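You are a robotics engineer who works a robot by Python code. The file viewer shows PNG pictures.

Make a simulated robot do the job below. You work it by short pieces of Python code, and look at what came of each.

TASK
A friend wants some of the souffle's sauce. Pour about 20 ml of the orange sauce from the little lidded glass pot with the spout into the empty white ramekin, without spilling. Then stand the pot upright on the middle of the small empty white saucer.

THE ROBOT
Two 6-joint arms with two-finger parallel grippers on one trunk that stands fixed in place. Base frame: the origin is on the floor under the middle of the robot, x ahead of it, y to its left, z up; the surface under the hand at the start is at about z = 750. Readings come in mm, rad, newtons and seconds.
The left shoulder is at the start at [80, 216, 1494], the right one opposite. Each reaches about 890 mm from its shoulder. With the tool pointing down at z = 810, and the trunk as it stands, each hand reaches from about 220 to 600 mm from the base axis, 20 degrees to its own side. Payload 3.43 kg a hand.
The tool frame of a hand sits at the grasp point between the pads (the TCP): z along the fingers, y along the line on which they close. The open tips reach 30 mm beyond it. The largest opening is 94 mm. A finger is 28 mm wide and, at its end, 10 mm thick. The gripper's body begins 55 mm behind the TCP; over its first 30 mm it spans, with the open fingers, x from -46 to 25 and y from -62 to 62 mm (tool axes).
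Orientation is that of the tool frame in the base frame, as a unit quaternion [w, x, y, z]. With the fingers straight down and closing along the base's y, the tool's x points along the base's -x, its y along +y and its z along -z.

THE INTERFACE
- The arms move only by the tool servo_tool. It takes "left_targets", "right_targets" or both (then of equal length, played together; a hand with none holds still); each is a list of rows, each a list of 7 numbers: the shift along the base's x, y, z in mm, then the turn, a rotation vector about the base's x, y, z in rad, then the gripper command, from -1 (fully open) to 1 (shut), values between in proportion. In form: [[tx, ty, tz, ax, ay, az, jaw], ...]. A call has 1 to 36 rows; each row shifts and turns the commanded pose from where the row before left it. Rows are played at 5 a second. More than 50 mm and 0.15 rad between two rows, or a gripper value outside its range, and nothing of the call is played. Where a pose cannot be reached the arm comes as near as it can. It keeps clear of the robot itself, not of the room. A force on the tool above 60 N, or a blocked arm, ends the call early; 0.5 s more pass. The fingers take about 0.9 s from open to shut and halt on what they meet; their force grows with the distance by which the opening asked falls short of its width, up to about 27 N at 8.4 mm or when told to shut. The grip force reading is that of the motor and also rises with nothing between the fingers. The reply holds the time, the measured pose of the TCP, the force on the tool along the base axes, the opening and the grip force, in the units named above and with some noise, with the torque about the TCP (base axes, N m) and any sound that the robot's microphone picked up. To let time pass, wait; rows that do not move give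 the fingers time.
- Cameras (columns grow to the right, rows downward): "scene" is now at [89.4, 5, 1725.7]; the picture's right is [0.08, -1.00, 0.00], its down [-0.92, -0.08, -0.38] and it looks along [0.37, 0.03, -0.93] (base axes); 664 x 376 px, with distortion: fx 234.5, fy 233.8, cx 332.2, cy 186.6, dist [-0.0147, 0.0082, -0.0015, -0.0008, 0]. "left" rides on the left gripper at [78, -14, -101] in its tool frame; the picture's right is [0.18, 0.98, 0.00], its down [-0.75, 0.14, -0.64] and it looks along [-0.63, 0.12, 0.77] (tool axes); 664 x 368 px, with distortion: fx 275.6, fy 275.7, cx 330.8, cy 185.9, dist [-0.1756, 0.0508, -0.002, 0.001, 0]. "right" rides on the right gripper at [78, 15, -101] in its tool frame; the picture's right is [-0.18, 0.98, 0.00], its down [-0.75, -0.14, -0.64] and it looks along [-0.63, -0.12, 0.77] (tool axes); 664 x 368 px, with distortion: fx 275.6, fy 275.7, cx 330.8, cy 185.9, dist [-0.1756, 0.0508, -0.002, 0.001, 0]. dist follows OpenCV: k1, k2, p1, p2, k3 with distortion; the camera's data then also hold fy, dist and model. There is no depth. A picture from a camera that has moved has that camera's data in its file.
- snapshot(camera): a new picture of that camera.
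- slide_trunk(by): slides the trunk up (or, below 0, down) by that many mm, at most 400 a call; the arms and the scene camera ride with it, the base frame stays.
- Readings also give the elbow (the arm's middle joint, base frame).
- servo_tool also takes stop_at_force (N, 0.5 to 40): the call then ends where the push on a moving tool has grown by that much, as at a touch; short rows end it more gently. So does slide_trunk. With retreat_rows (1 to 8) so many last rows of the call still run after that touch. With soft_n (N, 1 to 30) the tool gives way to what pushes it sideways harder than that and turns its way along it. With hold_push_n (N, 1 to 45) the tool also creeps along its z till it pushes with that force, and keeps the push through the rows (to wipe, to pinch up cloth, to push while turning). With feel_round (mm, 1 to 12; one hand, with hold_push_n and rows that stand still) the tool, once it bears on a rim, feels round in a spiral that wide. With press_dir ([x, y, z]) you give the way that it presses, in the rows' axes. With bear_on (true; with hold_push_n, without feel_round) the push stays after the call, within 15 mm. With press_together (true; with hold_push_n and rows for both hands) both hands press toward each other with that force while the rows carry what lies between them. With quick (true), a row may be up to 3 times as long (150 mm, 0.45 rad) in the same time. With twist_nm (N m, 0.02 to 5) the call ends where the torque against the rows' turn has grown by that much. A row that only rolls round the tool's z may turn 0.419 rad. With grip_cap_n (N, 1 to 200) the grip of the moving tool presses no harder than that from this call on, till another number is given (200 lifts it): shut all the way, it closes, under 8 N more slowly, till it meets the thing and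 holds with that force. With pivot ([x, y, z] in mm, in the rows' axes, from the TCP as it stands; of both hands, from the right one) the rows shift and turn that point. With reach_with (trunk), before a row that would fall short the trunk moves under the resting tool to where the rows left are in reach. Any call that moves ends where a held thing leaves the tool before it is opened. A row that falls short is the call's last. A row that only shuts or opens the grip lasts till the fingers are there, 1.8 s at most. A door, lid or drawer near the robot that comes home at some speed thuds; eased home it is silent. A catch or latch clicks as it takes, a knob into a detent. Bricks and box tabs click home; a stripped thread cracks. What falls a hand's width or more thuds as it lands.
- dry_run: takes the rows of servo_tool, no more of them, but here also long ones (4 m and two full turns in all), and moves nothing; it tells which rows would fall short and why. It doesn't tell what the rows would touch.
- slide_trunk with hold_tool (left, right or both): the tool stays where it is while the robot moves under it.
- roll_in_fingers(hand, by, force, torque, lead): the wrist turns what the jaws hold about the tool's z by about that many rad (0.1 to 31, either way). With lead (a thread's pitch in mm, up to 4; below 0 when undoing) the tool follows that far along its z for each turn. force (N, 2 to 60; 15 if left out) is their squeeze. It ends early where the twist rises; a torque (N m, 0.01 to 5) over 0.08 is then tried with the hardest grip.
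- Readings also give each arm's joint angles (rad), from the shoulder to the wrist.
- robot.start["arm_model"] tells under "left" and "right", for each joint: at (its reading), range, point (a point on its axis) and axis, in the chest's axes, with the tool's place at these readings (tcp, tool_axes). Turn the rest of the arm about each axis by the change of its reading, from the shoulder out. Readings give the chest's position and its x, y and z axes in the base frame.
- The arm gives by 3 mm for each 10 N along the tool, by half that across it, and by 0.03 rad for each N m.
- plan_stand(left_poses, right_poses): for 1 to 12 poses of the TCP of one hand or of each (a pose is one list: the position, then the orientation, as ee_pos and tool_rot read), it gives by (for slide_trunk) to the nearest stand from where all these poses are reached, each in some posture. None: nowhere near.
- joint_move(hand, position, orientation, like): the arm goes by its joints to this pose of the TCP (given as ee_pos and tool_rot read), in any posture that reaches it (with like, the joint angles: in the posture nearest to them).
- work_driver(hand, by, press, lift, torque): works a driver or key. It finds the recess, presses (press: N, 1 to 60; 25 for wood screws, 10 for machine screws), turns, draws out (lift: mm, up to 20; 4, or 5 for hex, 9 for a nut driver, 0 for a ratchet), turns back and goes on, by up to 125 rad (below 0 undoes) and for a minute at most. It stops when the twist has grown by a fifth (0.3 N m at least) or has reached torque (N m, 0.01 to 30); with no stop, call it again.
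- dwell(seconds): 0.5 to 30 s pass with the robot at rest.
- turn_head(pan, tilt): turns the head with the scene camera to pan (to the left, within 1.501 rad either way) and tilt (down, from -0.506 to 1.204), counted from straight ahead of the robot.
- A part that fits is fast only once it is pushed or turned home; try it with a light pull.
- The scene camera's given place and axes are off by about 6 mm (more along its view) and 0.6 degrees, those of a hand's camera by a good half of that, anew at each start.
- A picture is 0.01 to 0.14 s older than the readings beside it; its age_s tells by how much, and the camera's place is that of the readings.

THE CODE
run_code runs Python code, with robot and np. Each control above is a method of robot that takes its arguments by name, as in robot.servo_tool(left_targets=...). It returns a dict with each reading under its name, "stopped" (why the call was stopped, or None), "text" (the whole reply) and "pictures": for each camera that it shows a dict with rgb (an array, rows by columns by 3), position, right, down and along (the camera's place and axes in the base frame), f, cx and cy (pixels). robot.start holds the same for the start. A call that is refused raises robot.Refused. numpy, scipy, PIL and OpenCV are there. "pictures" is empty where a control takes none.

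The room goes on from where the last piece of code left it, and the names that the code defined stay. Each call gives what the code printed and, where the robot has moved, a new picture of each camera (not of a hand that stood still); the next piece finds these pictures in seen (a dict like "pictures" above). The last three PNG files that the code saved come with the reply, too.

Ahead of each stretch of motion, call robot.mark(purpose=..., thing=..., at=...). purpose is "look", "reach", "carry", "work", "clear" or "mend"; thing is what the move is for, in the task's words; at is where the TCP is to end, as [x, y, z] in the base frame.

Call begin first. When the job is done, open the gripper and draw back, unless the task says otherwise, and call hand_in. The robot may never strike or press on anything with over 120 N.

Request:
begin()

```text
The code runs in /workdir/runs/start0.
time_s: 0.0
left_ee_pos: [510.0, 499.1, 1005.5]
left_tool_rot: [-0.001, 0.0, 1.0, 0.0]
left_contact_force: [-0.3, -0.2, -0.3]
left_wrist_torque: [0.0, -0.02, 0.01]
left_finger_gap: 93.9
left_finger_force: 0.0
left_joint angles: [0.583, 0.464, 0.0, 1.302, 0.0, -1.765, -0.581]
left_elbow: [242.7, 320.8, 1189.5]
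right_ee_pos: [459.1, -258.9, 1031.9]
right_tool_rot: [0.0, -0.001, 1.0, 0.0]
right_contact_force: [0.3, 0.4, 0.4]
right_wrist_torque: [0.04, -0.02, 0.03]
right_finger_gap: 94.1
right_finger_force: 0.1
right_joint angles: [0.113, 0.113, 0.0, 1.888, 0.0, -2.0, -0.113]
right_elbow: [159.0, -222.9, 1138.7]
trunk travel left (down, up): [-826.0, 14.0]
chest position: [0.7, -0.8, 1493.9]
chest axes: [[1.0, 0.0, -0.0002], [0.0, 1.0, -0.0001], [0.0002, 0.0001, 1.0]]
head pan, tilt: [0.082, 1.185]
at 0 s; pictures: scene, right, left
```

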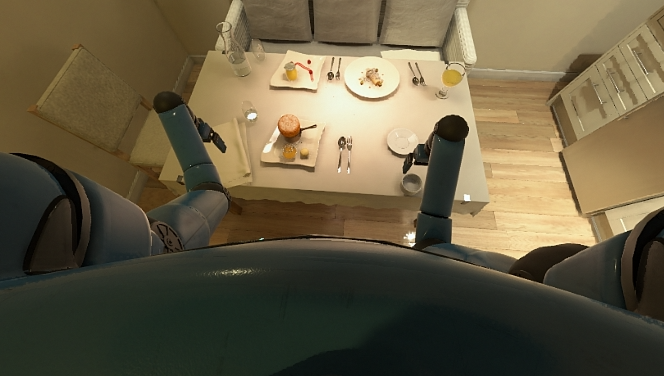

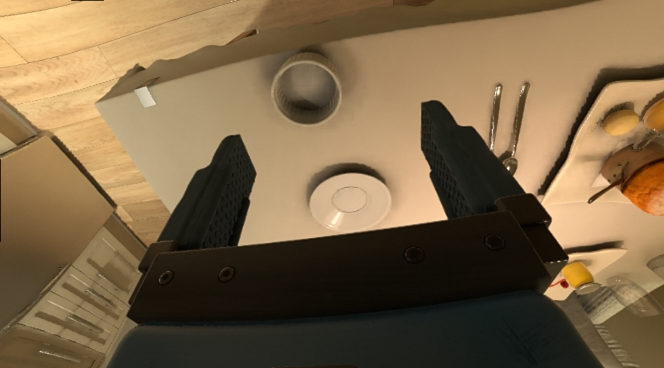

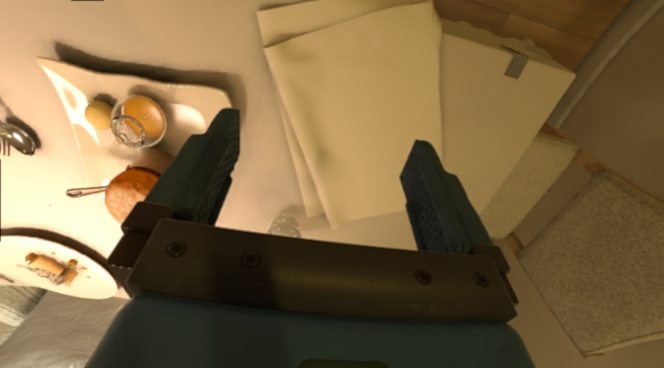

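```python
from PIL import Image
import cv2
print(robot.start.keys())
P=robot.start['pictures']
for k,v in P.items():
    print(k,{a:(b if a!='rgb' else b.shape) for a,b in v.items()})
def crop(p,box,s,name):
    im=Image.fromarray(p['rgb']).crop(box)
    im=im.resize((im.width*s,im.height*s),Image.BICUBIC); im.save(name)
crop(P['scene'],(230,90,450,220),5,'a.png')
crop(P['left'],(30,50,230,220),5,'b.png')
crop(P['scene'],(260,105,330,175),14,'c.png')
print(robot.start['arm_model'])
```

```text
dict_keys(['stopped', 'text', 'time_s', 'left_ee_pos', 'left_tool_rot', 'left_contact_force', 'left_wrist_torque', 'left_finger_gap', 'left_finger_force', 'left_joint angles', 'left_elbow', 'right_ee_pos', 'right_tool_rot', 'right_contact_force', 'right_wrist_torque', 'right_finger_gap', 'right_finger_force', 'right_joint angles', 'right_elbow', 'trunk travel left (down, up)', 'chest position', 'chest axes', 'head pan, tilt', 'pictures', 'arm_model'])
scene {'position': array([  89.4,    5. , 1725.7]), 'right': array([ 0.082 , -0.9966,  0.    ]), 'down': array([-0.9237, -0.076 , -0.3755]), 'along': array([ 0.3742,  0.0308, -0.9268]), 'f': 234.5, 'cx': 332.2, 'cy': 186.6, 'fy': 233.8, 'dist': array([-0.0147,  0.0082, -0.0015, -0.0008,  0.    ]), 'model': 'radial', 'age_s': 0.026, 'rgb': (376, 664, 3)}
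right {'position': array([ 381.6, -244.9, 1132.9]), 'right': array([1.831e-01, 9.831e-01, 5.000e-04]), 'down': array([ 0.753 , -0.1406,  0.6429]), 'along': array([ 0.632 , -0.1174, -0.766 ]), 'f': 275.6, 'cx': 330.8, 'cy': 185.9, 'fy': 275.7, 'dist': array([-0.1756,  0.0508, -0.002 ,  0.001 ,  0.    ]), 'model': 'radial', 'age_s': 0.049, 'rgb': (368, 664, 3)}
left {'position': array([ 430.9,  484.4, 1106.3]), 'right': array([-0.1822,  0.9833,  0.0013]), 'down': array([0.7539, 0.1389, 0.6421]), 'along': array([ 0.6312,  0.118 , -0.7666]), 'f': 275.6, 'cx': 330.8, 'cy': 185.9, 'fy': 275.7, 'dist': array([-0.1756,  0.0508, -0.002 ,  0.001 ,  0.    ]), 'model': 'radial', 'age_s': 0.031, 'rgb': (368, 664, 3)}
{'left': {'at': [0.58207, 0.46338, 0.0, 1.30167, 0.0, -1.76505, -0.58207], 'range': [[-1.8675, 1.8675], [-1.15192, 2.16421], [0.0, 0.0], [0.03491, 2.56563], [-2.86234, 2.86234], [-2.00713, 2.00713], [-3.00197, 3.00197]], 'point': [[79.6, 215.5, 102.1], [79.7, 215.6, 0.2], [120.3, 242.3, -97.0], [242.7, 322.8, -307.4], [332.0, 381.6, -324.0], [508.9, 498.1, -282.3], [509.0, 498.1, -352.3]], 'axis': [[-0.0002, -0.0001, 1.0], [0.5498, -0.8353, 0.0001], [0.0, 0.0, 0.0], [0.5498, -0.8353, 0.0001], [-0.8195, -0.5394, -0.1933], [0.5498, -0.8353, 0.0001], [-0.0003, -0.0001, 1.0]], 'slides': [False, False, False, False, False, False, False], 'tcp': [509.0, 498.1, -487.3], 'tool_axes': [[-1.0, 0.0, -0.0003], [0.0, 1.0, 0.0001], [0.0003, 0.0001, -1.0]]}, 'right': {'at': [0.11292, 0.11257, 0.0, 1.88827, -0.00052, -2.0005, -0.11397], 'range': [[-1.8675, 1.8675], [-1.15192, 2.16421], [0.0, 0.0], [0.03491, 2.56563], [-2.86234, 2.86234], [-2.00713, 2.00713], [-3.00197, 3.00197]], 'point': [[79.6, -215.7, 102.1], [79.7, -215.7, 0.2], [91.8, -217.1, -107.8], [156.7, -224.4, -355.8], [263.9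, -236.6, -347.0], [458.8, -258.7, -256.9], [458.9, -258.7, -326.9]], 'axis': [[0.0002, 0.0001, -1.0], [-0.1127, -0.9936, -0.0001], [0.0, 0.0, 0.0], [-0.1127, -0.9936, -0.0001], [0.903, -0.1024, 0.4172], [-0.1129, -0.9936, 0.0004], [0.0006, -0.0005, -1.0]], 'slides': [False, False, False, False, False, False, False], 'tcp': [459.0, -258.8, -461.9], 'tool_axes': [[-1.0, -0.0009, -0.0006], [-0.0009, 1.0, -0.0005], [0.0006, -0.0005, -1.0]]}}
at 0 s; pictures: a.png, b.png, c.png
```

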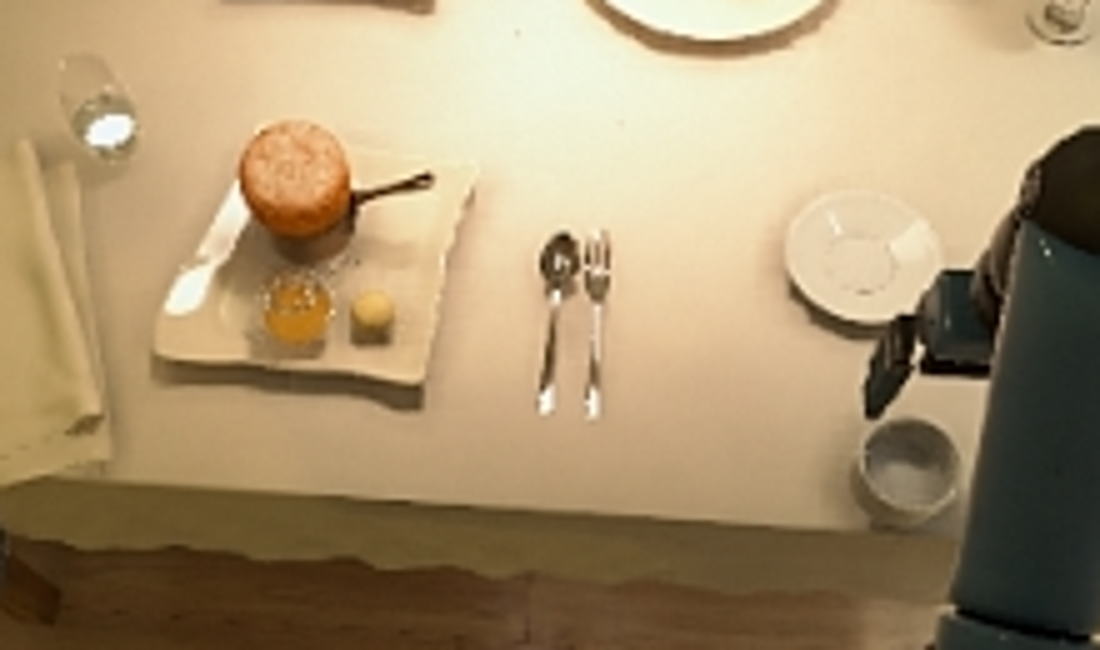

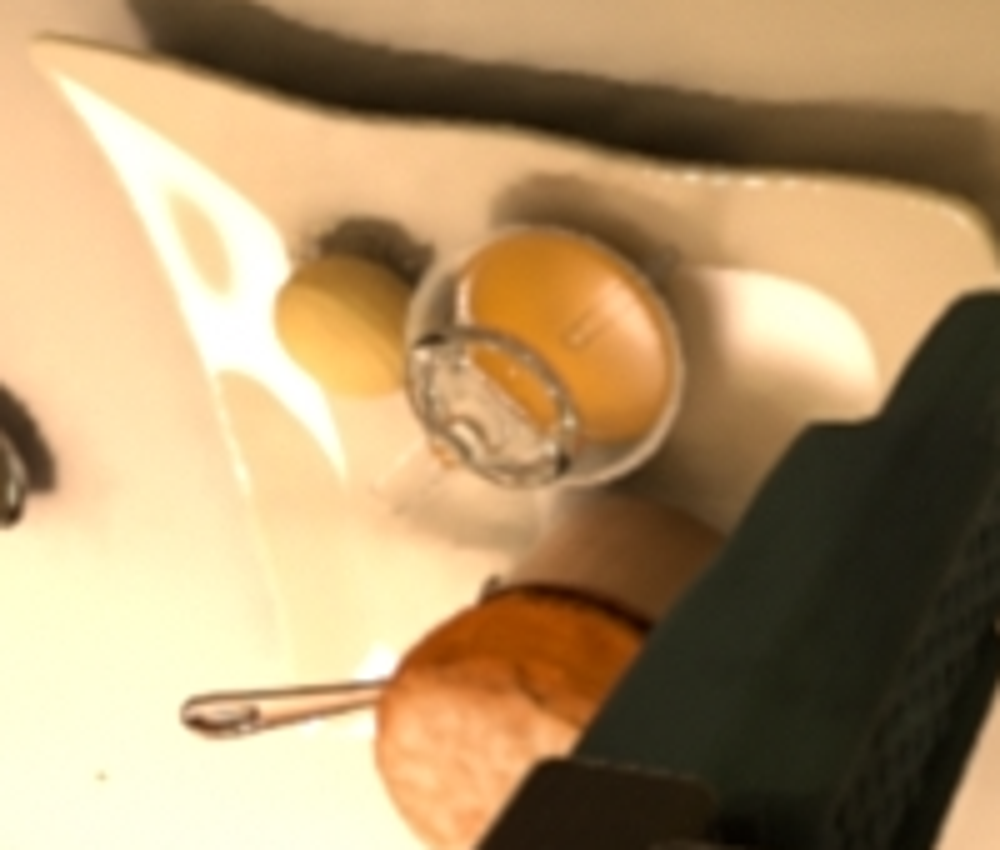

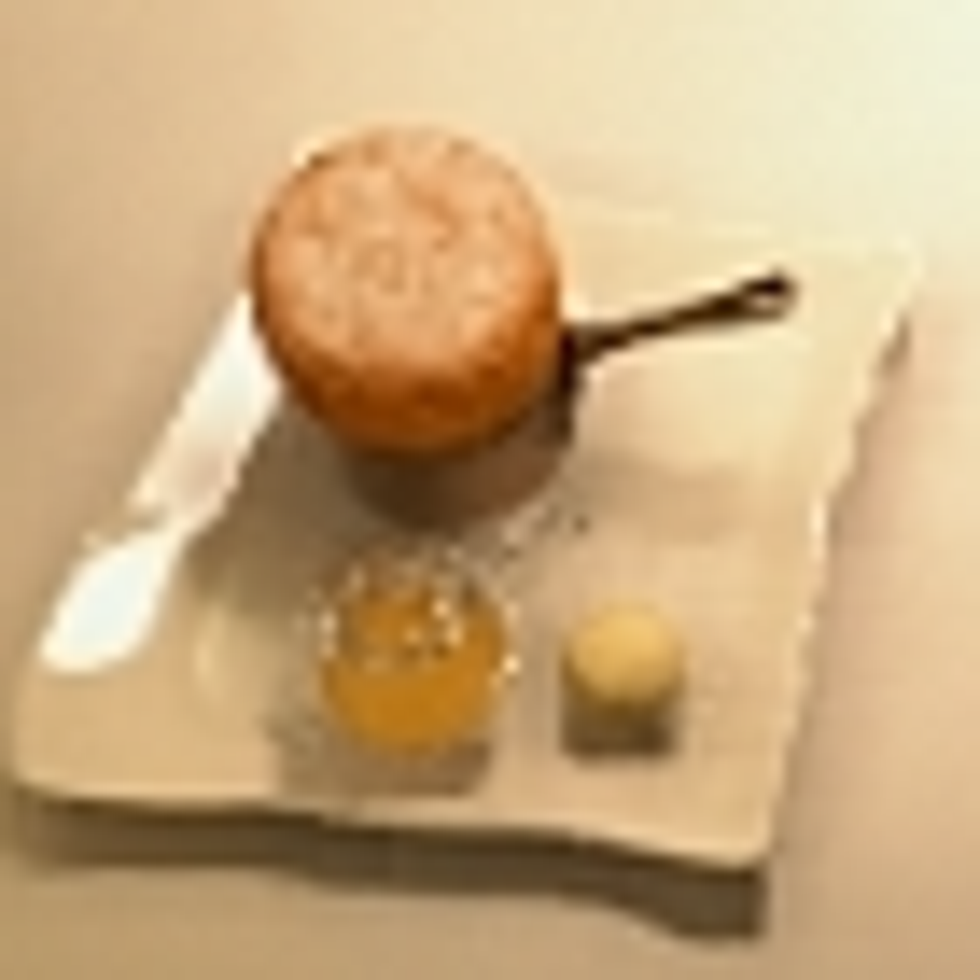

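```python
def ray(p,u,v):
    K=np.array([[p['f'],0,p['cx']],[0,p['fy'],p['cy']],[0,0,1]])
    n=cv2.undistortPointsIter(np.array([[[u,v]]],float),K,np.array(p['dist'],float),None,None,(3,100,1e-9))[0,0]
    d=n[0]*np.array(p['right'])+n[1]*np.array(p['down'])+np.array(p['along'])
    return np.array(p['position'],float),d/np.linalg.norm(d)
def onz(p,u,v,z):
    o,d=ray(p,u,v); return o+d*(z-o[2])/d[2]
def proj(p,X):
    X=np.atleast_2d(np.array(X,float))-p['position']
    c=np.stack([X@p['right'],X@p['down'],X@p['along']],1)
    K=np.array([[p['f'],0,p['cx']],[0,p['fy'],p['cy']],[0,0,1]])
    return cv2.projectPoints(c,np.zeros(3),np.zeros(3),K,np.array(p['dist'],float))[0][:,0]
def tri(obs):
    A=np.zeros((3,3));b=np.zeros(3);rs=[]
    for p,u,v in obs:
        o,d=ray(p,u,v);M=np.eye(3)-np.outer(d,d);A+=M;b+=M@o;rs.append((o,M))
    X=np.linalg.solve(A,b)
    return X.round(1),[round(float(np.linalg.norm(M@(X-o))),1) for o,M in rs]
def avg(cam,n=8):
    ims=[]
    for i in range(n):
        r=robot.snapshot(camera=cam); p=r['pictures'][cam]; ims.append(p['rgb'].astype(float))
    p=dict(p); p['rgb']=np.mean(ims,0).round().astype(np.uint8); return p
def crop(p,box,s,name,pts=None,gain=None):
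    a=p['rgb'][box[1]:box[3],box[0]:box[2]]
    a=cv2.resize(a,None,fx=s,fy=s,interpolation=cv2.INTER_CUBIC)
    if gain:
        f=a.astype(np.float32); b=cv2.GaussianBlur(f,(0,0),3*s); a=np.clip(f+(f-b)*gain,0,255).astype(np.uint8)
    a=np.ascontiguousarray(a)
    if pts is not None:
        for u,v in pts:
            cv2.circle(a,(int(round((u-box[0]+.5)*s)),int(round((v-box[1]+.5)*s))),1,(0,0,255),-1)
    st=10 if s>=6 else 20
    for u in range((box[0]//st+1)*st,box[2],st):
        x=int((u-box[0]+.5)*s); cv2.line(a,(x,0),(x,8),(0,0,255),1); cv2.putText(a,str(u),(x-12,20),0,.4,(0,0,255),1)
    for v in range((box[1]//st+1)*st,box[3],st):
        y=int((v-box[1]+.5)*s); cv2.line(a,(0,y),(8,y),(0,0,255),1); cv2.putText(a,str(v),(10,y+4),0,.4,(0,0,255),1)
    Image.fromarray(a).save(name)
S0=avg('scene');L0=avg('left');R0=avg('right')
crop(L0,(85,80,185,170),10,'a.png',gain=1.5)
crop(S0,(270,125,320,170),20,'b.png',gain=1.5)
crop(R0,(544,50,664,220),6,'c.png')
```

```text
at 0 s; pictures: a.png, b.png, c.png
```

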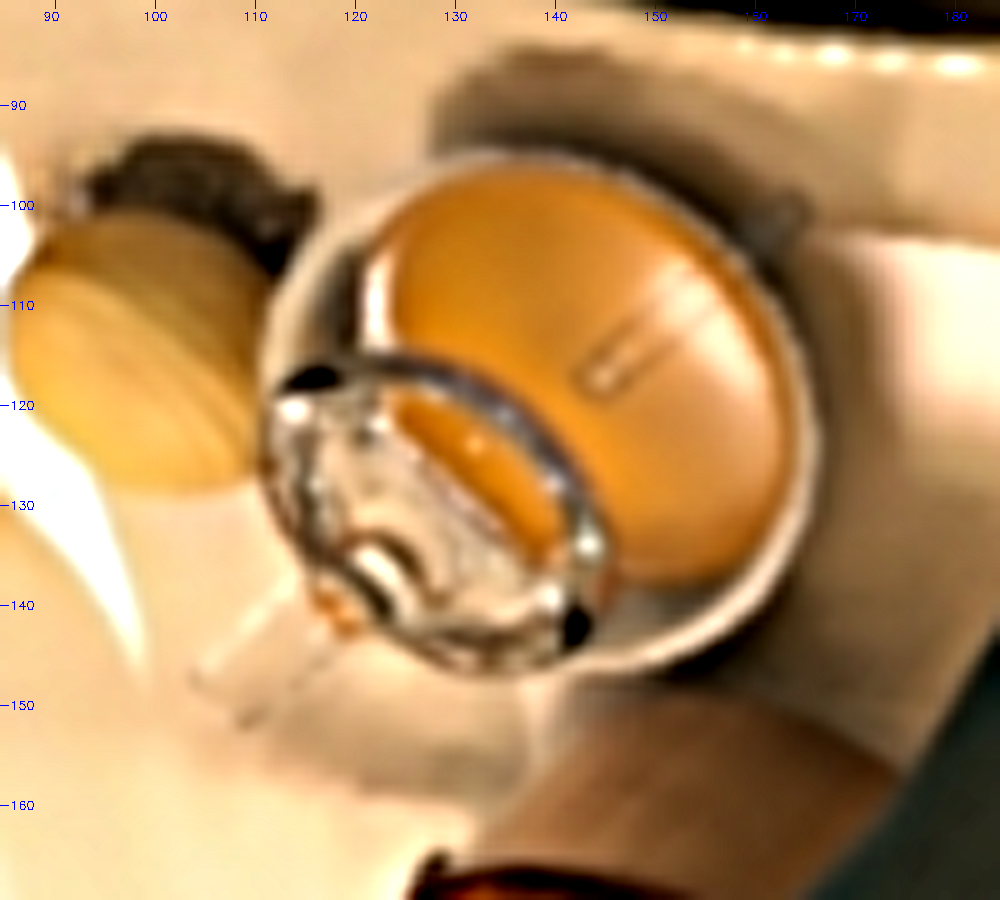

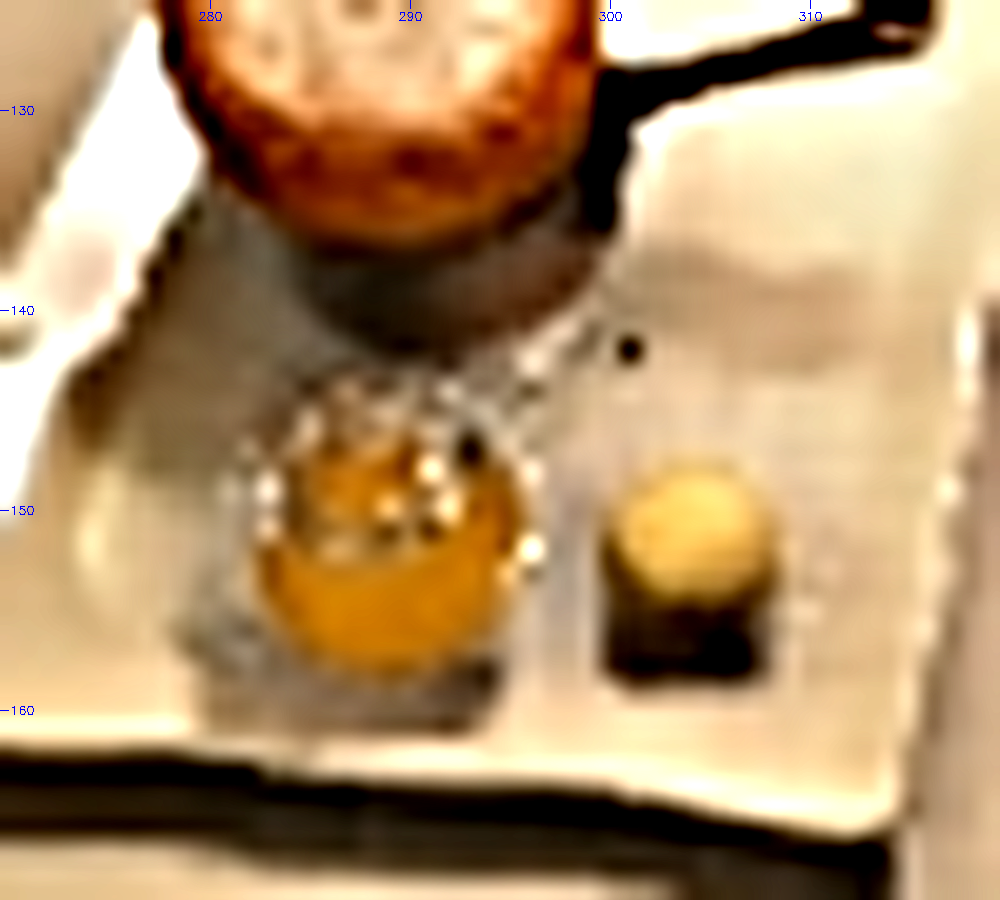

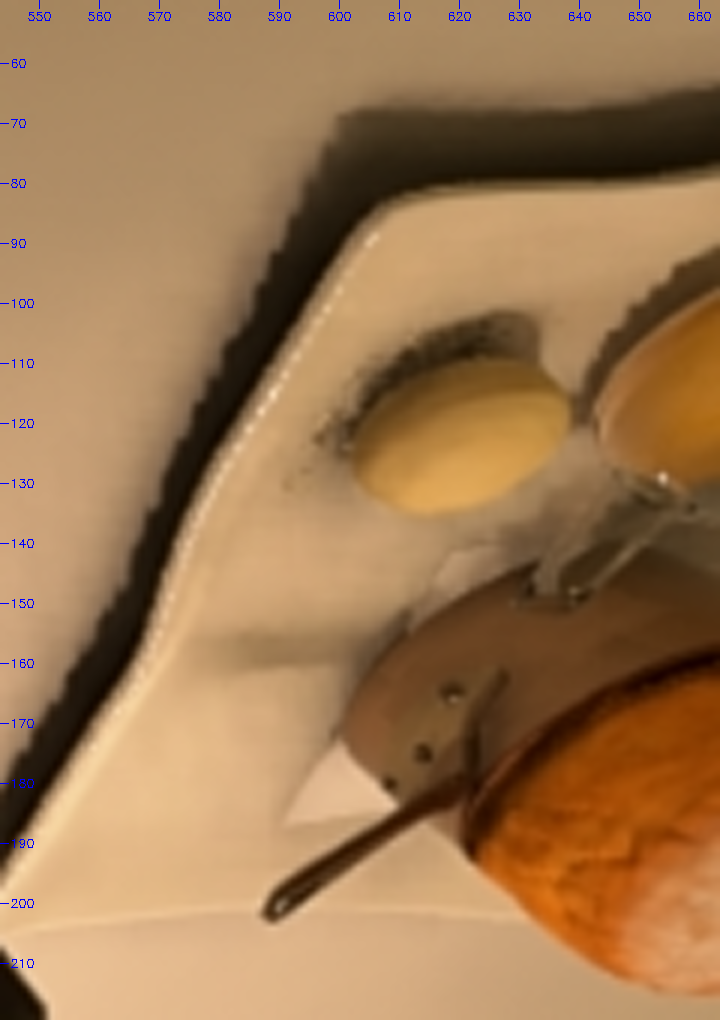

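```python
print('ball',tri([(L0,99,114.5),(S0,304.3,151.2),(R0,620,122)]))
print('pan handle end',tri([(L0,67.5,192.5),(S0,315.7,125.3),(R0,588.5,201.5)]))
print('pot centre',tri([(L0,138.5,120.5),(S0,289,151)]))
print('lid knob',tri([(L0,122,137),(S0,287.5,146.5)]))
print('lid centre',tri([(L0,127.5,131),(S0,287.5,147.7)]))
print('stub end',tri([(L0,106.5,149.5),(S0,300,141),(R0,635.5,148.5)]))
print('souffle top',tri([(L0,130,203),(S0,288.5,123)]))
crop(R0,(260,40,400,240),5,'a.png')
crop(S0,(380,120,440,205),12,'b.png')
crop(L0,(85,80,185,170),10,'c.png')
```

```text
ball (array([633.9, 182.4, 777.1]), [1.9, 5.2, 3.7])
pan handle end (array([740.4, 134.5, 838.9]), [2.0, 2.1, 0.6])
pot centre (array([630.7, 249.9, 782.6]), [0.5, 0.5])
lid knob (array([631.4, 249.8, 823.3]), [1.0, 1.0])
lid centre (array([630.1, 251.5, 812.6]), [0.3, 0.3])
stub end (array([670.7, 202.3, 805.7]), [0.3, 3.6, 3.6])
souffle top (array([726.2, 252.7, 856.3]), [5.4, 5.4])
at 0 s; pictures: a.png, b.png, c.png
```

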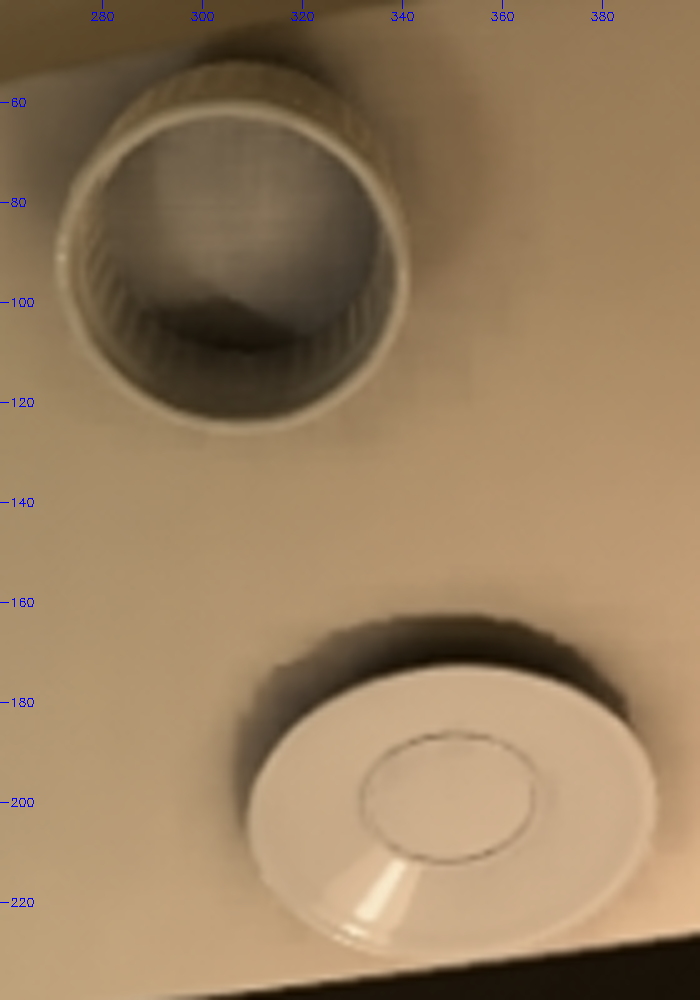

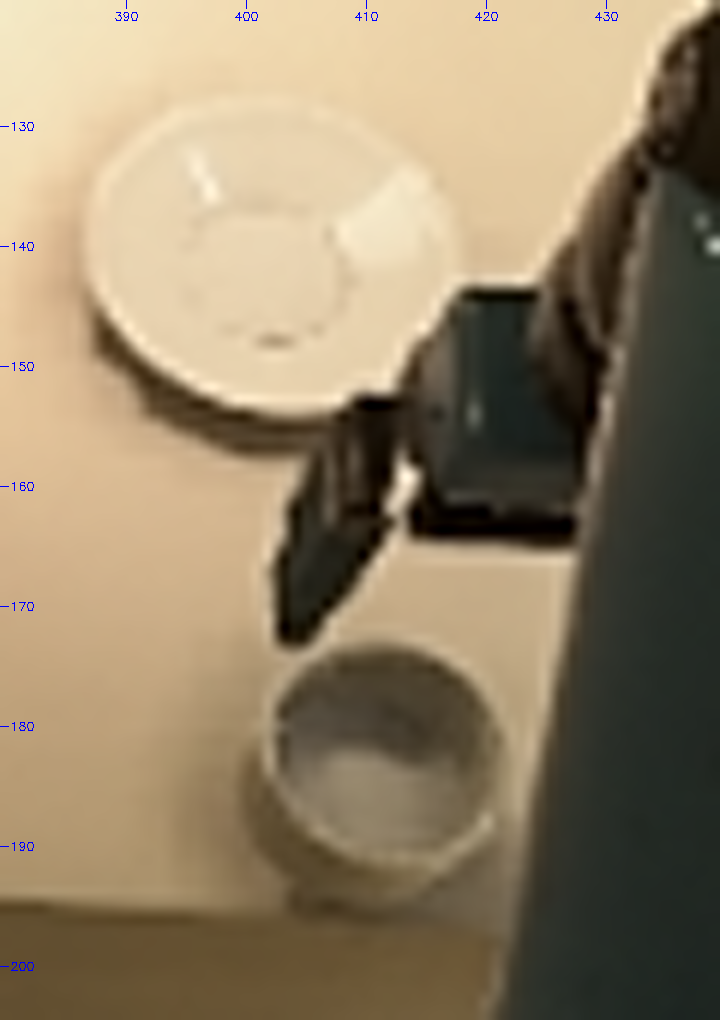

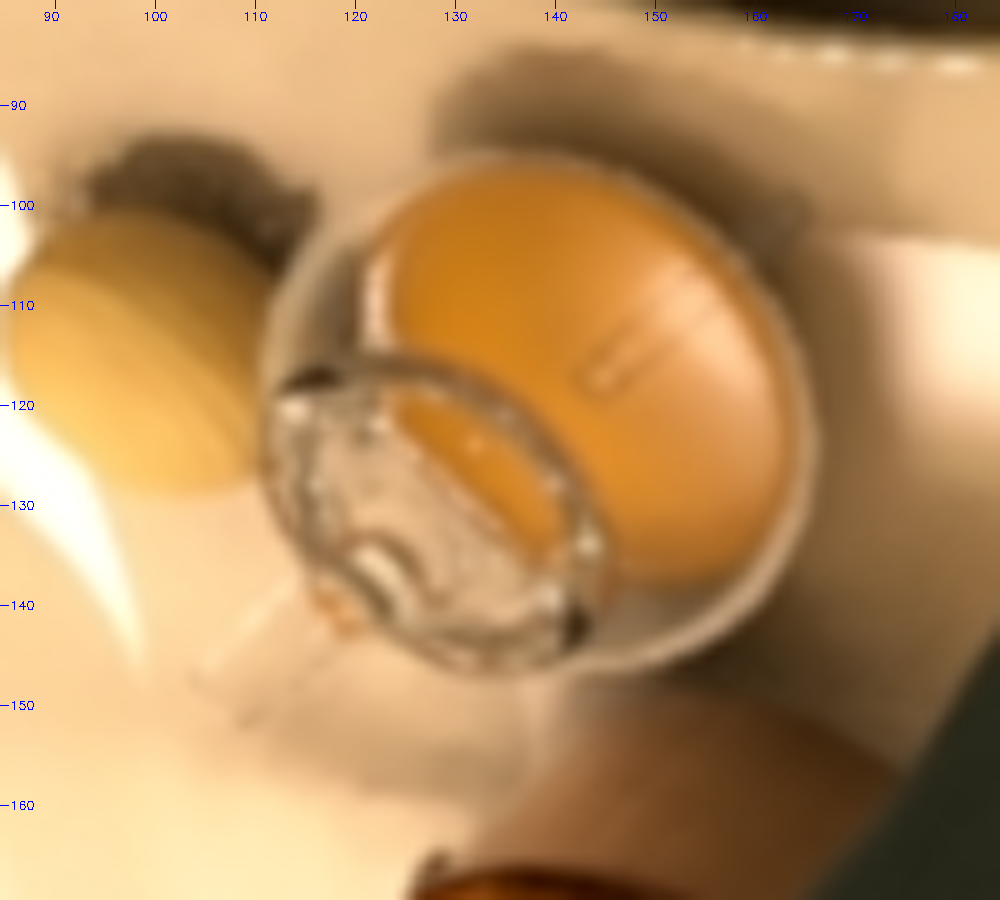

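```python
from scipy.spatial.transform import Rotation as Rot, Slerp
from scipy.optimize import least_squares
print('ram rim',tri([(R0,306.3,93),(S0,411.5,182.3)]))
print('saucer',tri([(R0,349.2,199.5),(S0,401.8,142)]))
for uv in [(271.5,92),(341,94),(307,60.5),(308,125.5)]: print(onz(R0,*uv,800).round(1))
for uv in [(309,203),(391,199),(352,172),(347,233)]: print('s',onz(R0,*uv,768).round(1))
for uv in [(332,200),(366.5,198),(351,186),(348,212)]: print('si',onz(R0,*uv,757).round(1))
for uv in [(160,180),(240,186),(380,194.5),(488,201),(251,117)]: print('edge',onz(S0,*uv,750).round(1))
AM=robot.start['arm_model']
def fk(h,q,chest):
    m=AM[h];R=np.eye(3);t=np.zeros(3);pts=[]
    for i in range(7):
        p=np.array(m['point'][i]);pts.append(R@p+t+chest)
        if i==2: continue
        a=np.array(m['axis'][i]);a/=np.linalg.norm(a)
        Ri=Rot.from_rotvec(a*(q[i]-m['at'][i])).as_matrix()
        t=t+R@(p-Ri@p);R=R@Ri
    return R@np.array(m['tcp'])+t+chest,R@np.array(m['tool_axes']).T,np.array(pts)
def ik(h,pos,Rm,chest,q0):
    idx=[0,1,3,4,5,6];rg=np.array(AM[h]['range'])[idx]
    def full(x):
        q=np.zeros(7);q[idx]=x;return q
    def f(x):
        p,R,_=fk(h,full(x),chest)
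        return np.r_[p-pos,200*Rot.from_matrix(R@Rm.T).as_rotvec()]
    s=least_squares(f,np.clip(np.array(q0)[idx],rg[:,0]+1e-3,rg[:,1]-1e-3),bounds=(rg[:,0],rg[:,1]))
    return full(s.x),np.linalg.norm(s.fun)
def toolR(az,pitch,top=True):
    a,p=np.radians([az,pitch])
    z=np.array([np.cos(a)*np.cos(p),np.sin(a)*np.cos(p),-np.sin(p)])
    y=np.array([-np.sin(a),np.cos(a),0])
    if top:y=-y
    return np.stack([np.cross(y,z),y,z],1)
def allik(h,pos,Rm,chest):
    out=[]
    for q5 in(-2,-.7,.7,2):
        for q6 in(-1.2,1.2):
            for q7 in(-2,2):
                q,e=ik(h,np.array(pos,float),Rm,chest,[0,.8,0,1.2,q5,q6,q7])
                if e<1 and not any(np.abs(q-o).max()<.05 for o in out): out.append(q)
    return out
ch=np.array([.7,-.8,1493.9-380])
np.set_printoptions(suppress=True,precision=2,linewidth=150)
for top in(True,False):
  for nm,pos,az,pt in[('grasp',(630,250,783),-50,40),('over',(450,-250,850),-50,40),('pour',(450,-250,850),-50,75),('pour-70',(470,-240,850),-75,75),('saucer',(700,-280,783),-50,40),('saucer',(700,-280,783),-60,40)]:
    print(top,nm,[(q,fk('left',q,ch)[2][3]) for q in allik('left',pos,toolR(az,pt,top),ch)])
```

```text
ram rim (array([ 490.8, -291. ,  838.1]), [2.9, 2.9])
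saucer (array([ 742.3, -278.4,  749. ]), [4.2, 4.2])
[ 491.8 -340.9  800. ]
[ 511.3 -256.   800. ]
[ 462.8 -288.3  800. ]
[ 546.7 -306.7  800. ]
s [ 715.5 -347.5  768. ]
s [ 733.3 -199.   768. ]
s [ 659.5 -260.7  768. ]
s [ 811.6 -291.4  768. ]
si [ 725.8 -306.6  757. ]
si [ 732.7 -242.8  757. ]
si [ 698.6 -267.2  757. ]
si [ 762.8 -281.8  757. ]
edge [450.5 822.1 750. ]
edge [452. 451. 750.]
edge [ 462.9 -176.9  750. ]
edge [ 470.5 -652.7  750. ]
edge [832.6 482.4 750. ]
True grasp [(array([ 0.33,  0.41,  0.  ,  1.66,  0.8 , -1.64,  2.17]), array([248.43, 272.99, 796.2 ])), (array([ 0.33,  0.41,  0.  ,  1.66, -2.34,  1.64, -0.97]), array([248.54, 273.01, 796.26]))]
True over []
True pour []
True pour-70 [(array([-0.82,  0.77,  0.  ,  1.47,  0.13, -2.  ,  2.72]), array([270.72,  10.41, 880.11]))]
True saucer [(array([-0.63,  0.98,  0.  ,  0.62,  0.28, -0.76,  2.78]), array([340.69,  26.77, 941.94])), (array([-0.62,  0.98,  0.  ,  0.62, -2.86,  0.76, -0.37]), array([341.05,  26.82, 942.42]))]
True saucer [(array([-0.59,  1.06,  0.  ,  0.46,  0.51, -0.77,  2.45]), array([358.72,  30.15, 968.54])), (array([-0.59,  1.06,  0.  ,  0.46, -2.63,  0.77, -0.7 ]), array([358.85,  30.08, 968.87]))]
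False grasp [(array([ 0.33,  0.41,  0.  ,  1.66,  0.8 , -1.64, -0.97]), array([248.49, 272.99, 796.23])), (array([ 0.33,  0.41,  0.  ,  1.66, -2.34,  1.64,  2.17]), array([248.6 , 273.01, 796.29]))]
False over [(array([-0.91,  0.41,  0.  ,  1.9 , -0.03, -1.44,  0.03]), array([189.16,  75.27, 795.62]))]
False pour [(array([-0.9 ,  0.75,  0.  ,  1.52, -0.01, -2.  ,  0.02]), array([249.85,   0.51, 873.02]))]
False pour-70 [(array([-0.82,  0.77,  0.  ,  1.47,  0.13, -2.  , -0.42]), array([270.75,  10.36, 880.17]))]
False saucer [(array([-0.63,  0.98,  0.  ,  0.62,  0.28, -0.76, -0.36]), array([340.74,  26.74, 942.05])), (array([-0.62,  0.98,  0.  ,  0.62, -2.86,  0.76,  2.78]), array([341.1 ,  26.79, 942.54]))]
False saucer [(array([-0.59,  1.06,  0.  ,  0.46,  0.51, -0.77, -0.7 ]), array([358.79,  30.11, 968.73])), (array([-0.59,  1.06,  0.  ,  0.46, -2.63,  0.77,  2.45]), array([358.91,  30.04, 969.05]))]
at 0 s; pictures: none, as the robot has not moved
```

```python
def qR(q): return Rot.from_quat([q[1],q[2],q[3],q[0]]).as_matrix()
def Rq(R):
    x=Rot.from_matrix(R).as_quat();return [x[3],x[0],x[1],x[2]]
def rows_of(poses,jaw):
    out=[]
    for i in range(1,len(poses)):
        (p0,R0_),(p1,R1)=poses[i-1],poses[i]
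        j=jaw if np.isscalar(jaw) else jaw[i-1]
        out.append([*map(float,np.array(p1)-p0),*map(float,Rot.from_matrix(R1@R0_.T).as_rotvec()),float(j)])
    return out
def ease(n,r=.25):
    t=(np.arange(n)+.5)/n; v=np.minimum(1,np.minimum(t,1-t)/r); return np.r_[0,np.cumsum(v)/v.sum()]
def line(p0,Ra,p1,Rb,n):
    rv=Rot.from_matrix(Rb@Ra.T).as_rotvec()
    return [(np.array(p0)+(np.array(p1)-p0)*s,Rot.from_rotvec(rv*s).as_matrix()@Ra) for s in ease(n)]
st=robot.start
pl,Rl=np.array(st['left_ee_pos']),qR(st['left_tool_rot'])
pr,Rr=np.array(st['right_ee_pos']),qR(st['right_tool_rot'])
print('plate corners',tri([(L0,38,59),(S0,313.5,166),(R0,608,81)]),tri([(L0,226,93),(S0,261.5,160)]))
RL1=toolR(-50,40);pL1=np.array([630,250,783])-150*RL1[:,2]
RR1=toolR(40,18);pR1=np.array([410,-374,855.])
ch0=np.array(st['chest position']);ch=ch0-[0,0,400]
PL=line(pl,Rl,pL1,RL1,26);PR=line(pr,Rr,pR1,RR1,26)
for h,PP in(('left',PL),('right',PR)):
    q=st[h+'_joint angles']
    for p,R in PP[::2]:
        q,e=ik(h,p,R,ch0,q);print(h,q,round(e,1),fk(h,q,ch0)[2][3])
    for dz in(100,200,300,400):
        q,e=ik(h,p,R,ch0-[0,0,dz],q);print(' dz',dz,q,round(e,1),fk(h,q,ch0-[0,0,dz])[2][3])
print(robot.dry_run(left_targets=rows_of(PL,-1),right_targets=rows_of(PR,-1))['text'])
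ps=[]
for nm,pos,az,pt in[('grasp',(624,257,791),-50,40),('over',(472,-215,850),-70,40),('pour',(475,-222,860),-70,70),('saucer',(724,-268,791),-50,40)]:
    print(nm,[(q,fk('left',q,ch)[2][3]) for q in allik('left',pos,toolR(az,pt),ch)][:1]); ps.append([*pos,*Rq(toolR(az,pt))])
print(robot.plan_stand(left_poses=ps)['text'])
```

```text
plate corners (array([563.1, 130.8, 775.5]), [2.6, 3.7, 5.9]) (array([581.6, 373.8, 766.5]), [0.8, 0.8])
left [ 0.58  0.47  0.    1.29 -0.   -1.76 -0.58] 0.0 [ 244.42  323.17 1187.45]
left [ 0.58  0.47  0.    1.27  0.01 -1.76 -0.55] 0.0 [ 246.16  324.03 1188.69]
left [ 0.58  0.49  0.    1.22  0.04 -1.77 -0.44] 0.0 [ 251.09  326.65 1192.38]
left [ 0.58  0.52  0.    1.14  0.1  -1.78 -0.27] 0.0 [ 258.26  331.1  1198.26]
left [ 0.58  0.55  0.    1.03  0.19 -1.77 -0.05] 0.0 [ 265.39  336.66 1204.95]
left [ 0.59  0.57  0.    0.93  0.29 -1.73  0.16] 0.0 [ 269.78  341.43 1209.89]
left [ 0.6   0.58  0.    0.85  0.39 -1.68  0.36] 0.0 [ 271.19  344.66 1212.29]
left [ 0.61  0.58  0.    0.78  0.5  -1.62  0.54] 0.0 [ 269.33  345.53 1211.45]
left [ 0.61  0.56  0.    0.74  0.61 -1.55  0.72] 0.0 [ 263.97  343.2  1206.88]
left [ 0.61  0.52  0.    0.73  0.71 -1.47  0.9 ] 0.0 [ 255.11  337.04 1198.78]
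left [ 0.6   0.47  0.    0.73  0.81 -1.38  1.07] 0.0 [ 243.22  326.99 1188.19]
left [ 0.59  0.43  0.    0.75  0.89 -1.29  1.21] 0.0 [ 232.61  316.95 1179.34]
left [ 0.58  0.4   0.    0.77  0.93 -1.24  1.29] 0.0 [ 225.89  310.17 1174.08]
left [ 0.58  0.39  0.    0.77  0.94 -1.22  1.32] 0.0 [ 223.62  307.82 1172.36]
 dz 100 [ 0.58  0.26  0.    1.29  0.87 -1.47  1.64] 0.0 [ 189.46  285.6  1053.85]
 dz 200 [ 0.58  0.27  0.    1.59  0.87 -1.67  1.87] 0.0 [191.27 286.78 954.68]
 dz 300 [ 0.58  0.36  0.    1.8   0.91 -1.85  2.1 ] 0.0 [215.64 302.63 867.49]
 dz 400 [ 0.58  0.51  0.    1.91  1.   -2.01  2.34] 0.0 [256.48 329.18 796.45]
right [ 0.11  0.11  0.    1.89 -0.   -2.   -0.11] 0.0 [ 156.88 -225.03 1137.98]
right [ 0.13  0.11  0.    1.88  0.02 -2.   -0.09] 0.0 [ 157.44 -226.42 1138.14]
right [ 0.18  0.12  0.    1.84  0.1  -2.   -0.01] 0.0 [ 158.73 -230.68 1138.57]
right [ 0.26  0.13  0.    1.77  0.22 -1.99  0.1 ] 0.0 [ 159.66 -237.92 1139.14]
right [ 0.37  0.13  0.    1.68  0.37 -1.96  0.25] 0.0 [ 159.03 -247.25 1139.68]
right [ 0.48  0.14  0.    1.57  0.51 -1.92  0.37] 0.0 [ 156.95 -256.16 1140.11]
right [ 0.58  0.14  0.    1.45  0.64 -1.87  0.48] 0.0 [ 154.04 -264.61 1140.54]
right [ 0.67  0.15  0.    1.33  0.76 -1.81  0.58] 0.0 [ 150.79 -272.7  1141.07]
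right [ 0.76  0.16  0.    1.19  0.87 -1.74  0.67] 0.0 [ 147.58 -280.66 1141.8 ]
right [ 0.84  0.17  0.    1.05  0.98 -1.67  0.74] 0.0 [ 144.67 -288.79 1142.83]
right [ 0.92  0.18  0.    0.9   1.09 -1.59  0.81] 0.0 [ 142.32 -297.41 1144.29]
right [ 0.97  0.2   0.    0.78  1.17 -1.53  0.85] 0.0 [ 141.13 -304.7  1145.85]
right [ 0.99  0.21  0.    0.7   1.23 -1.49  0.88] 0.0 [ 140.82 -309.53 1147.05]
right [ 1.    0.21  0.    0.68  1.25 -1.47  0.88] 0.0 [ 140.8  -311.26 1147.52]
 dz 100 [ 1.   -0.    0.    1.33  1.23 -1.62  1.3 ] 0.0 [  99.94 -247.14 1031.58]
 dz 200 [ 1.   -0.06  0.    1.71  1.26 -1.72  1.61] 0.0 [  88.93 -229.86  930.11]
 dz 300 [ 1.   -0.03  0.    1.99  1.32 -1.81  1.91] 0.0 [  95.38 -239.98  830.83]
 dz 400 [ 1.    0.1   0.    2.19  1.41 -1.87  2.25] 0.0 [ 119.16 -277.26  736.96]
every row is in reach
grasp [(array([ 0.35,  0.43,  0.  ,  1.72,  0.81, -1.7 ,  2.22]), array([254.23, 278.57, 780.41]))]
over [(array([-0.7 ,  0.45,  0.  ,  1.91,  0.4 , -1.56,  2.78]), array([225.93,  93.18, 783.05]))]
pour []
saucer [(array([-0.59,  1.06,  0.  ,  0.55,  0.31, -0.78,  2.73]), array([357.94,  29.31, 948.11]))]
by: None
at 0 s; pictures: scene
```

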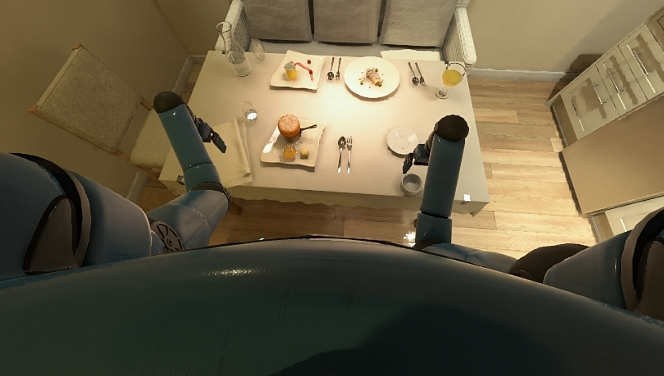

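```python
for sub in ([0],[1],[2],[3],[0,1,2],[1,3]):
    print(sub,robot.plan_stand(left_poses=[ps[i] for i in sub])['text'])
for dz in(150,200,250,300):
  c=ch0-[0,0,dz]
  for nm,pos,az,pt in[('grasp',(624,257,791),-50,40),('over',(472,-215,850),-70,40),('pour',(475,-222,860),-70,70),('pour',(475,-222,870),-70,85),('abovesaucer',(600,-240,850),-60,40)]:
    print(dz,nm,[(q,fk('left',q,c)[2][3]) for q in allik('left',pos,toolR(az,pt),c)][:1])
```

```text
[0] by: -300.0
[1] by: -200.0
[2] by: None
[3] by: None
[0, 1, 2] by: None
[1, 3] by: None
150 grasp [(array([ 0.35,  0.37,  0.  ,  1.  , -2.25,  1.18, -1.5 ]), array([ 237.34,  272.36, 1020.47]))]
150 over [(array([-0.7 ,  0.24,  0.  ,  1.39,  0.52, -0.9 ,  2.44]), array([ 173.23,  137.17, 1000.5 ]))]
150 pour [(array([-0.79,  0.49,  0.  ,  1.22,  0.15, -1.4 ,  2.7 ]), array([ 225.03,   69.97, 1042.71]))]
150 pour [(array([-0.82,  0.66,  0.  ,  1.  ,  0.03, -1.58,  2.75]), array([ 251.73,   29.48, 1081.33]))]
150 abovesaucer [(array([-0.63,  0.6 ,  0.  ,  0.82,  0.53, -0.66,  2.42]), array([ 271.52,   76.58, 1066.44]))]
200 grasp [(array([ 0.35,  0.34,  0.  ,  1.22, -2.3 ,  1.3 , -1.35]), array([225.52, 268.01, 964.27]))]
200 over [(array([-0.7 ,  0.24,  0.  ,  1.54,  0.46, -1.03,  2.53]), array([173.95, 136.57, 950.83]))]
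200 pour [(array([-0.79,  0.51,  0.  ,  1.35,  0.15, -1.55,  2.73]), array([228.48,  66.52, 996.08]))]
200 pour [(array([-0.82,  0.67,  0.  ,  1.14,  0.03, -1.73,  2.75]), array([ 253.42,   27.65, 1033.75]))]
200 abovesaucer [(array([-0.63,  0.57,  0.  ,  1.04,  0.44, -0.83,  2.55]), array([ 263.13,   82.64, 1007.97]))]
250 grasp [(array([ 0.35,  0.33,  0.  ,  1.39, -2.32,  1.41, -1.23]), array([223.12, 267.13, 913.08]))]
250 over [(array([-0.7 ,  0.26,  0.  ,  1.67,  0.43, -1.17,  2.61]), array([180.2 , 131.36, 903.83]))]
250 pour [(array([-0.79,  0.55,  0.  ,  1.45,  0.15, -1.68,  2.75]), array([235.98,  59.02, 953.82]))]
250 pour [(array([-0.82,  0.7 ,  0.  ,  1.24,  0.04, -1.87,  2.76]), array([258.98,  21.65, 992.01]))]
250 abovesaucer [(array([-0.63,  0.56,  0.  ,  1.2 ,  0.39, -0.97,  2.63]), array([262.98,  82.76, 957.82]))]
300 grasp [(array([ 0.35,  0.34,  0.  ,  1.52,  0.81, -1.51,  2.02]), array([227.73, 268.83, 865.38]))]
300 over [(array([-0.7 ,  0.31,  0.  ,  1.77,  0.41, -1.3 ,  2.67]), array([191.36, 122.04, 859.75]))]
300 pour [(array([-0.79,  0.6 ,  0.  ,  1.53,  0.15, -1.81,  2.76]), array([246.63,  48.37, 915.88]))]
300 pour [(array([-0.82,  0.75,  0.  ,  1.31,  0.04, -1.99,  2.76]), array([267.24,  12.72, 955.35]))]
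300 abovesaucer [(array([-0.63,  0.59,  0.  ,  1.31,  0.36, -1.1 ,  2.69]), array([268.3 ,  78.92, 913.1 ]))]
at 0 s; pictures: scene
```

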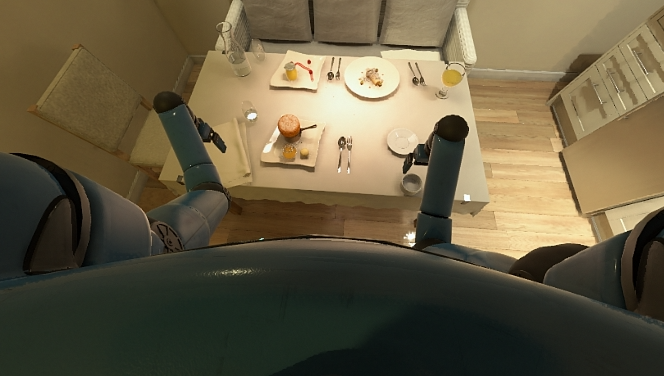

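```python
def test(seq,dz):
    up=np.array([0,0,dz])
    Ls=[(pl,Rl),(pL1,RL1),(pL1+[0,0,min(dz,250)],RL1)]+[(np.array(p)+up,toolR(a,t)) for p,a,t in seq]
    Rs=[(pr,Rr),(pR1,RR1)]+[(pR1+up,RR1)]*(len(Ls)-2)
    print(dz,robot.dry_run(left_targets=rows_of(Ls,-1),right_targets=rows_of(Rs,-1))['text'])
seq=[((624,257,791),-50,40),((580,240,880),-50,40),((472,-215,850),-70,40),((475,-222,860),-70,70),((475,-222,870),-70,85)]
for dz in(200,250,300): test(seq,dz)
seq2=[((580,240,880),-50,40),((600,-240,850),-60,40),((724,-268,830),-50,40),((724,-268,791),-50,40)]
for dz in(400,450,500): test(seq2,dz)
```

```text
200 every row is in reach
250 every row is in reach
300 every row is in reach
400 every row is in reach
450 every row is in reach
500 left hand would fall short: row 3, 4 (row 3: joint 5 at its end (1 is at the shoulder); short by 46.0 mm and 0.017 rad; another posture of the arm reaches the last pose; with reach_with the robot looks for a place from which the rows are in reach)
at 0 s; pictures: scene
```

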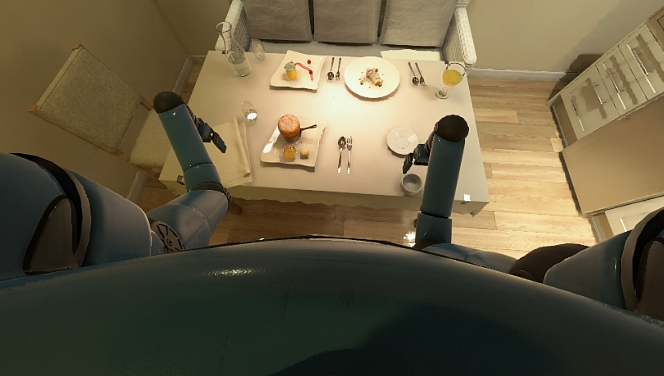

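```python
robot.mark(purpose="reach",thing="little lidded glass pot (right hand makes room at the ramekin)",at=[float(x) for x in pL1])
r=robot.servo_tool(left_targets=rows_of(PL,-1),right_targets=rows_of(PR,-1));print(r['text'])
S1=avg('scene',4);L1=avg('left',6);R1=avg('right',6)
```

```text
time_s: 5.7
left_ee_pos: [555.9, 338.3, 879.3]
left_tool_rot: [0.178, 0.82, -0.385, 0.384]
left_contact_force: [0.3, -0.6, -0.3]
left_wrist_torque: [-0.01, 0.01, -0.01]
left_finger_gap: 93.9
left_finger_force: 0.0
left_joint angles: [0.574, 0.386, 0.0, 0.77, 0.946, -1.22, 1.311]
left_elbow: [224.5, 309.1, 1171.4]
right_ee_pos: [409.9, -374.5, 854.5]
right_tool_rot: [-0.202, 0.761, 0.279, 0.551]
right_contact_force: [-0.3, -1.0, -0.1]
right_wrist_torque: [0.02, -0.01, 0.01]
right_finger_gap: 94.1
right_finger_force: 0.0
right_joint angles: [1.004, 0.222, 0.0, 0.66, 1.241, -1.471, 0.876]
right_elbow: [141.5, -316.7, 1146.2]
left joints allow a turn about the tool's z of: [4.189, -1.571]
right joints allow a turn about the tool's z of: [2.094, -3.84]
trunk travel left (down, up): [-826.0, 14.0]
chest position: [0.7, -0.9, 1493.9]
chest axes: [[1.0, 0.0, -0.0002], [0.0, 1.0, 0.0], [0.0002, 0.0, 1.0]]
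head pan, tilt: [0.082, 1.185]
at 6 s; pictures: scene, right, left
```

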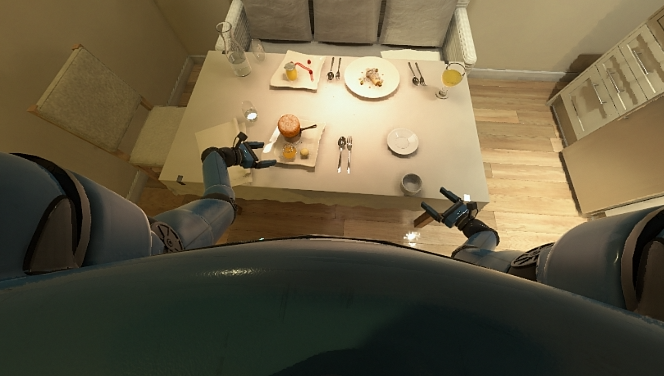

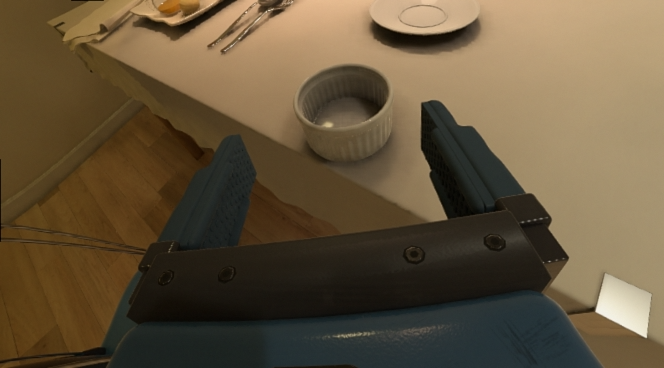

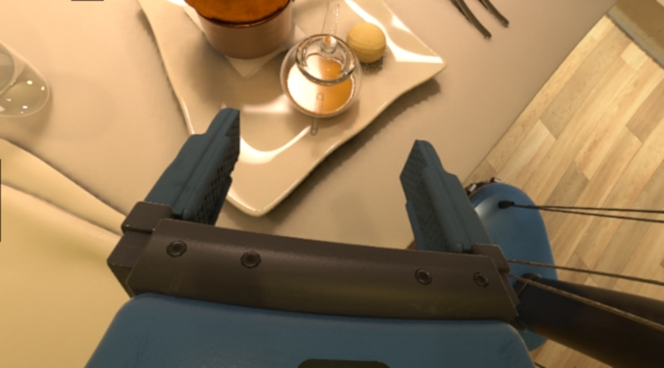

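```python
robot.mark(purpose="reach",thing="little lidded glass pot",at=[float(x) for x in pL1])
r=robot.slide_trunk(by=-270,hold_tool='both');print(r['text'])
S2=avg('scene',6);L2=avg('left',6);R2=avg('right',6)
crop(L1,(250,0,400,150),7,'a.png')
crop(R1,(280,50,410,170),8,'b.png')
```

```text
time_s: 10.0
left_ee_pos: [555.7, 338.2, 879.3]
left_tool_rot: [0.177, 0.821, -0.385, 0.383]
left_contact_force: [0.9, -0.1, 0.1]
left_wrist_torque: [0.0, 0.0, -0.01]
left_finger_gap: 93.9
left_finger_force: 0.0
left_joint angles: [0.574, 0.323, 0.0, 1.747, 0.894, -1.796, 2.03]
left_elbow: [204.7, 298.3, 889.3]
right_ee_pos: [411.2, -374.4, 854.3]
right_tool_rot: [-0.202, 0.76, 0.28, 0.551]
right_contact_force: [-0.1, 0.1, 0.0]
right_wrist_torque: [0.01, 0.01, 0.02]
right_finger_gap: 94.1
right_finger_force: 0.1
right_joint angles: [1.002, -0.038, 0.0, 1.908, 1.3, -1.785, 1.819]
right_elbow: [91.1, -234.5, 861.1]
trunk travel left (down, up): [-556.0, 284.0]
chest position: [-0.4, 0.4, 1223.9]
chest axes: [[1.0, 0.0, -0.0003], [0.0, 1.0, 0.0], [0.0003, 0.0, 1.0]]
head pan, tilt: [0.082, 1.185]
at 10 s; pictures: scene, a.png, b.png
```

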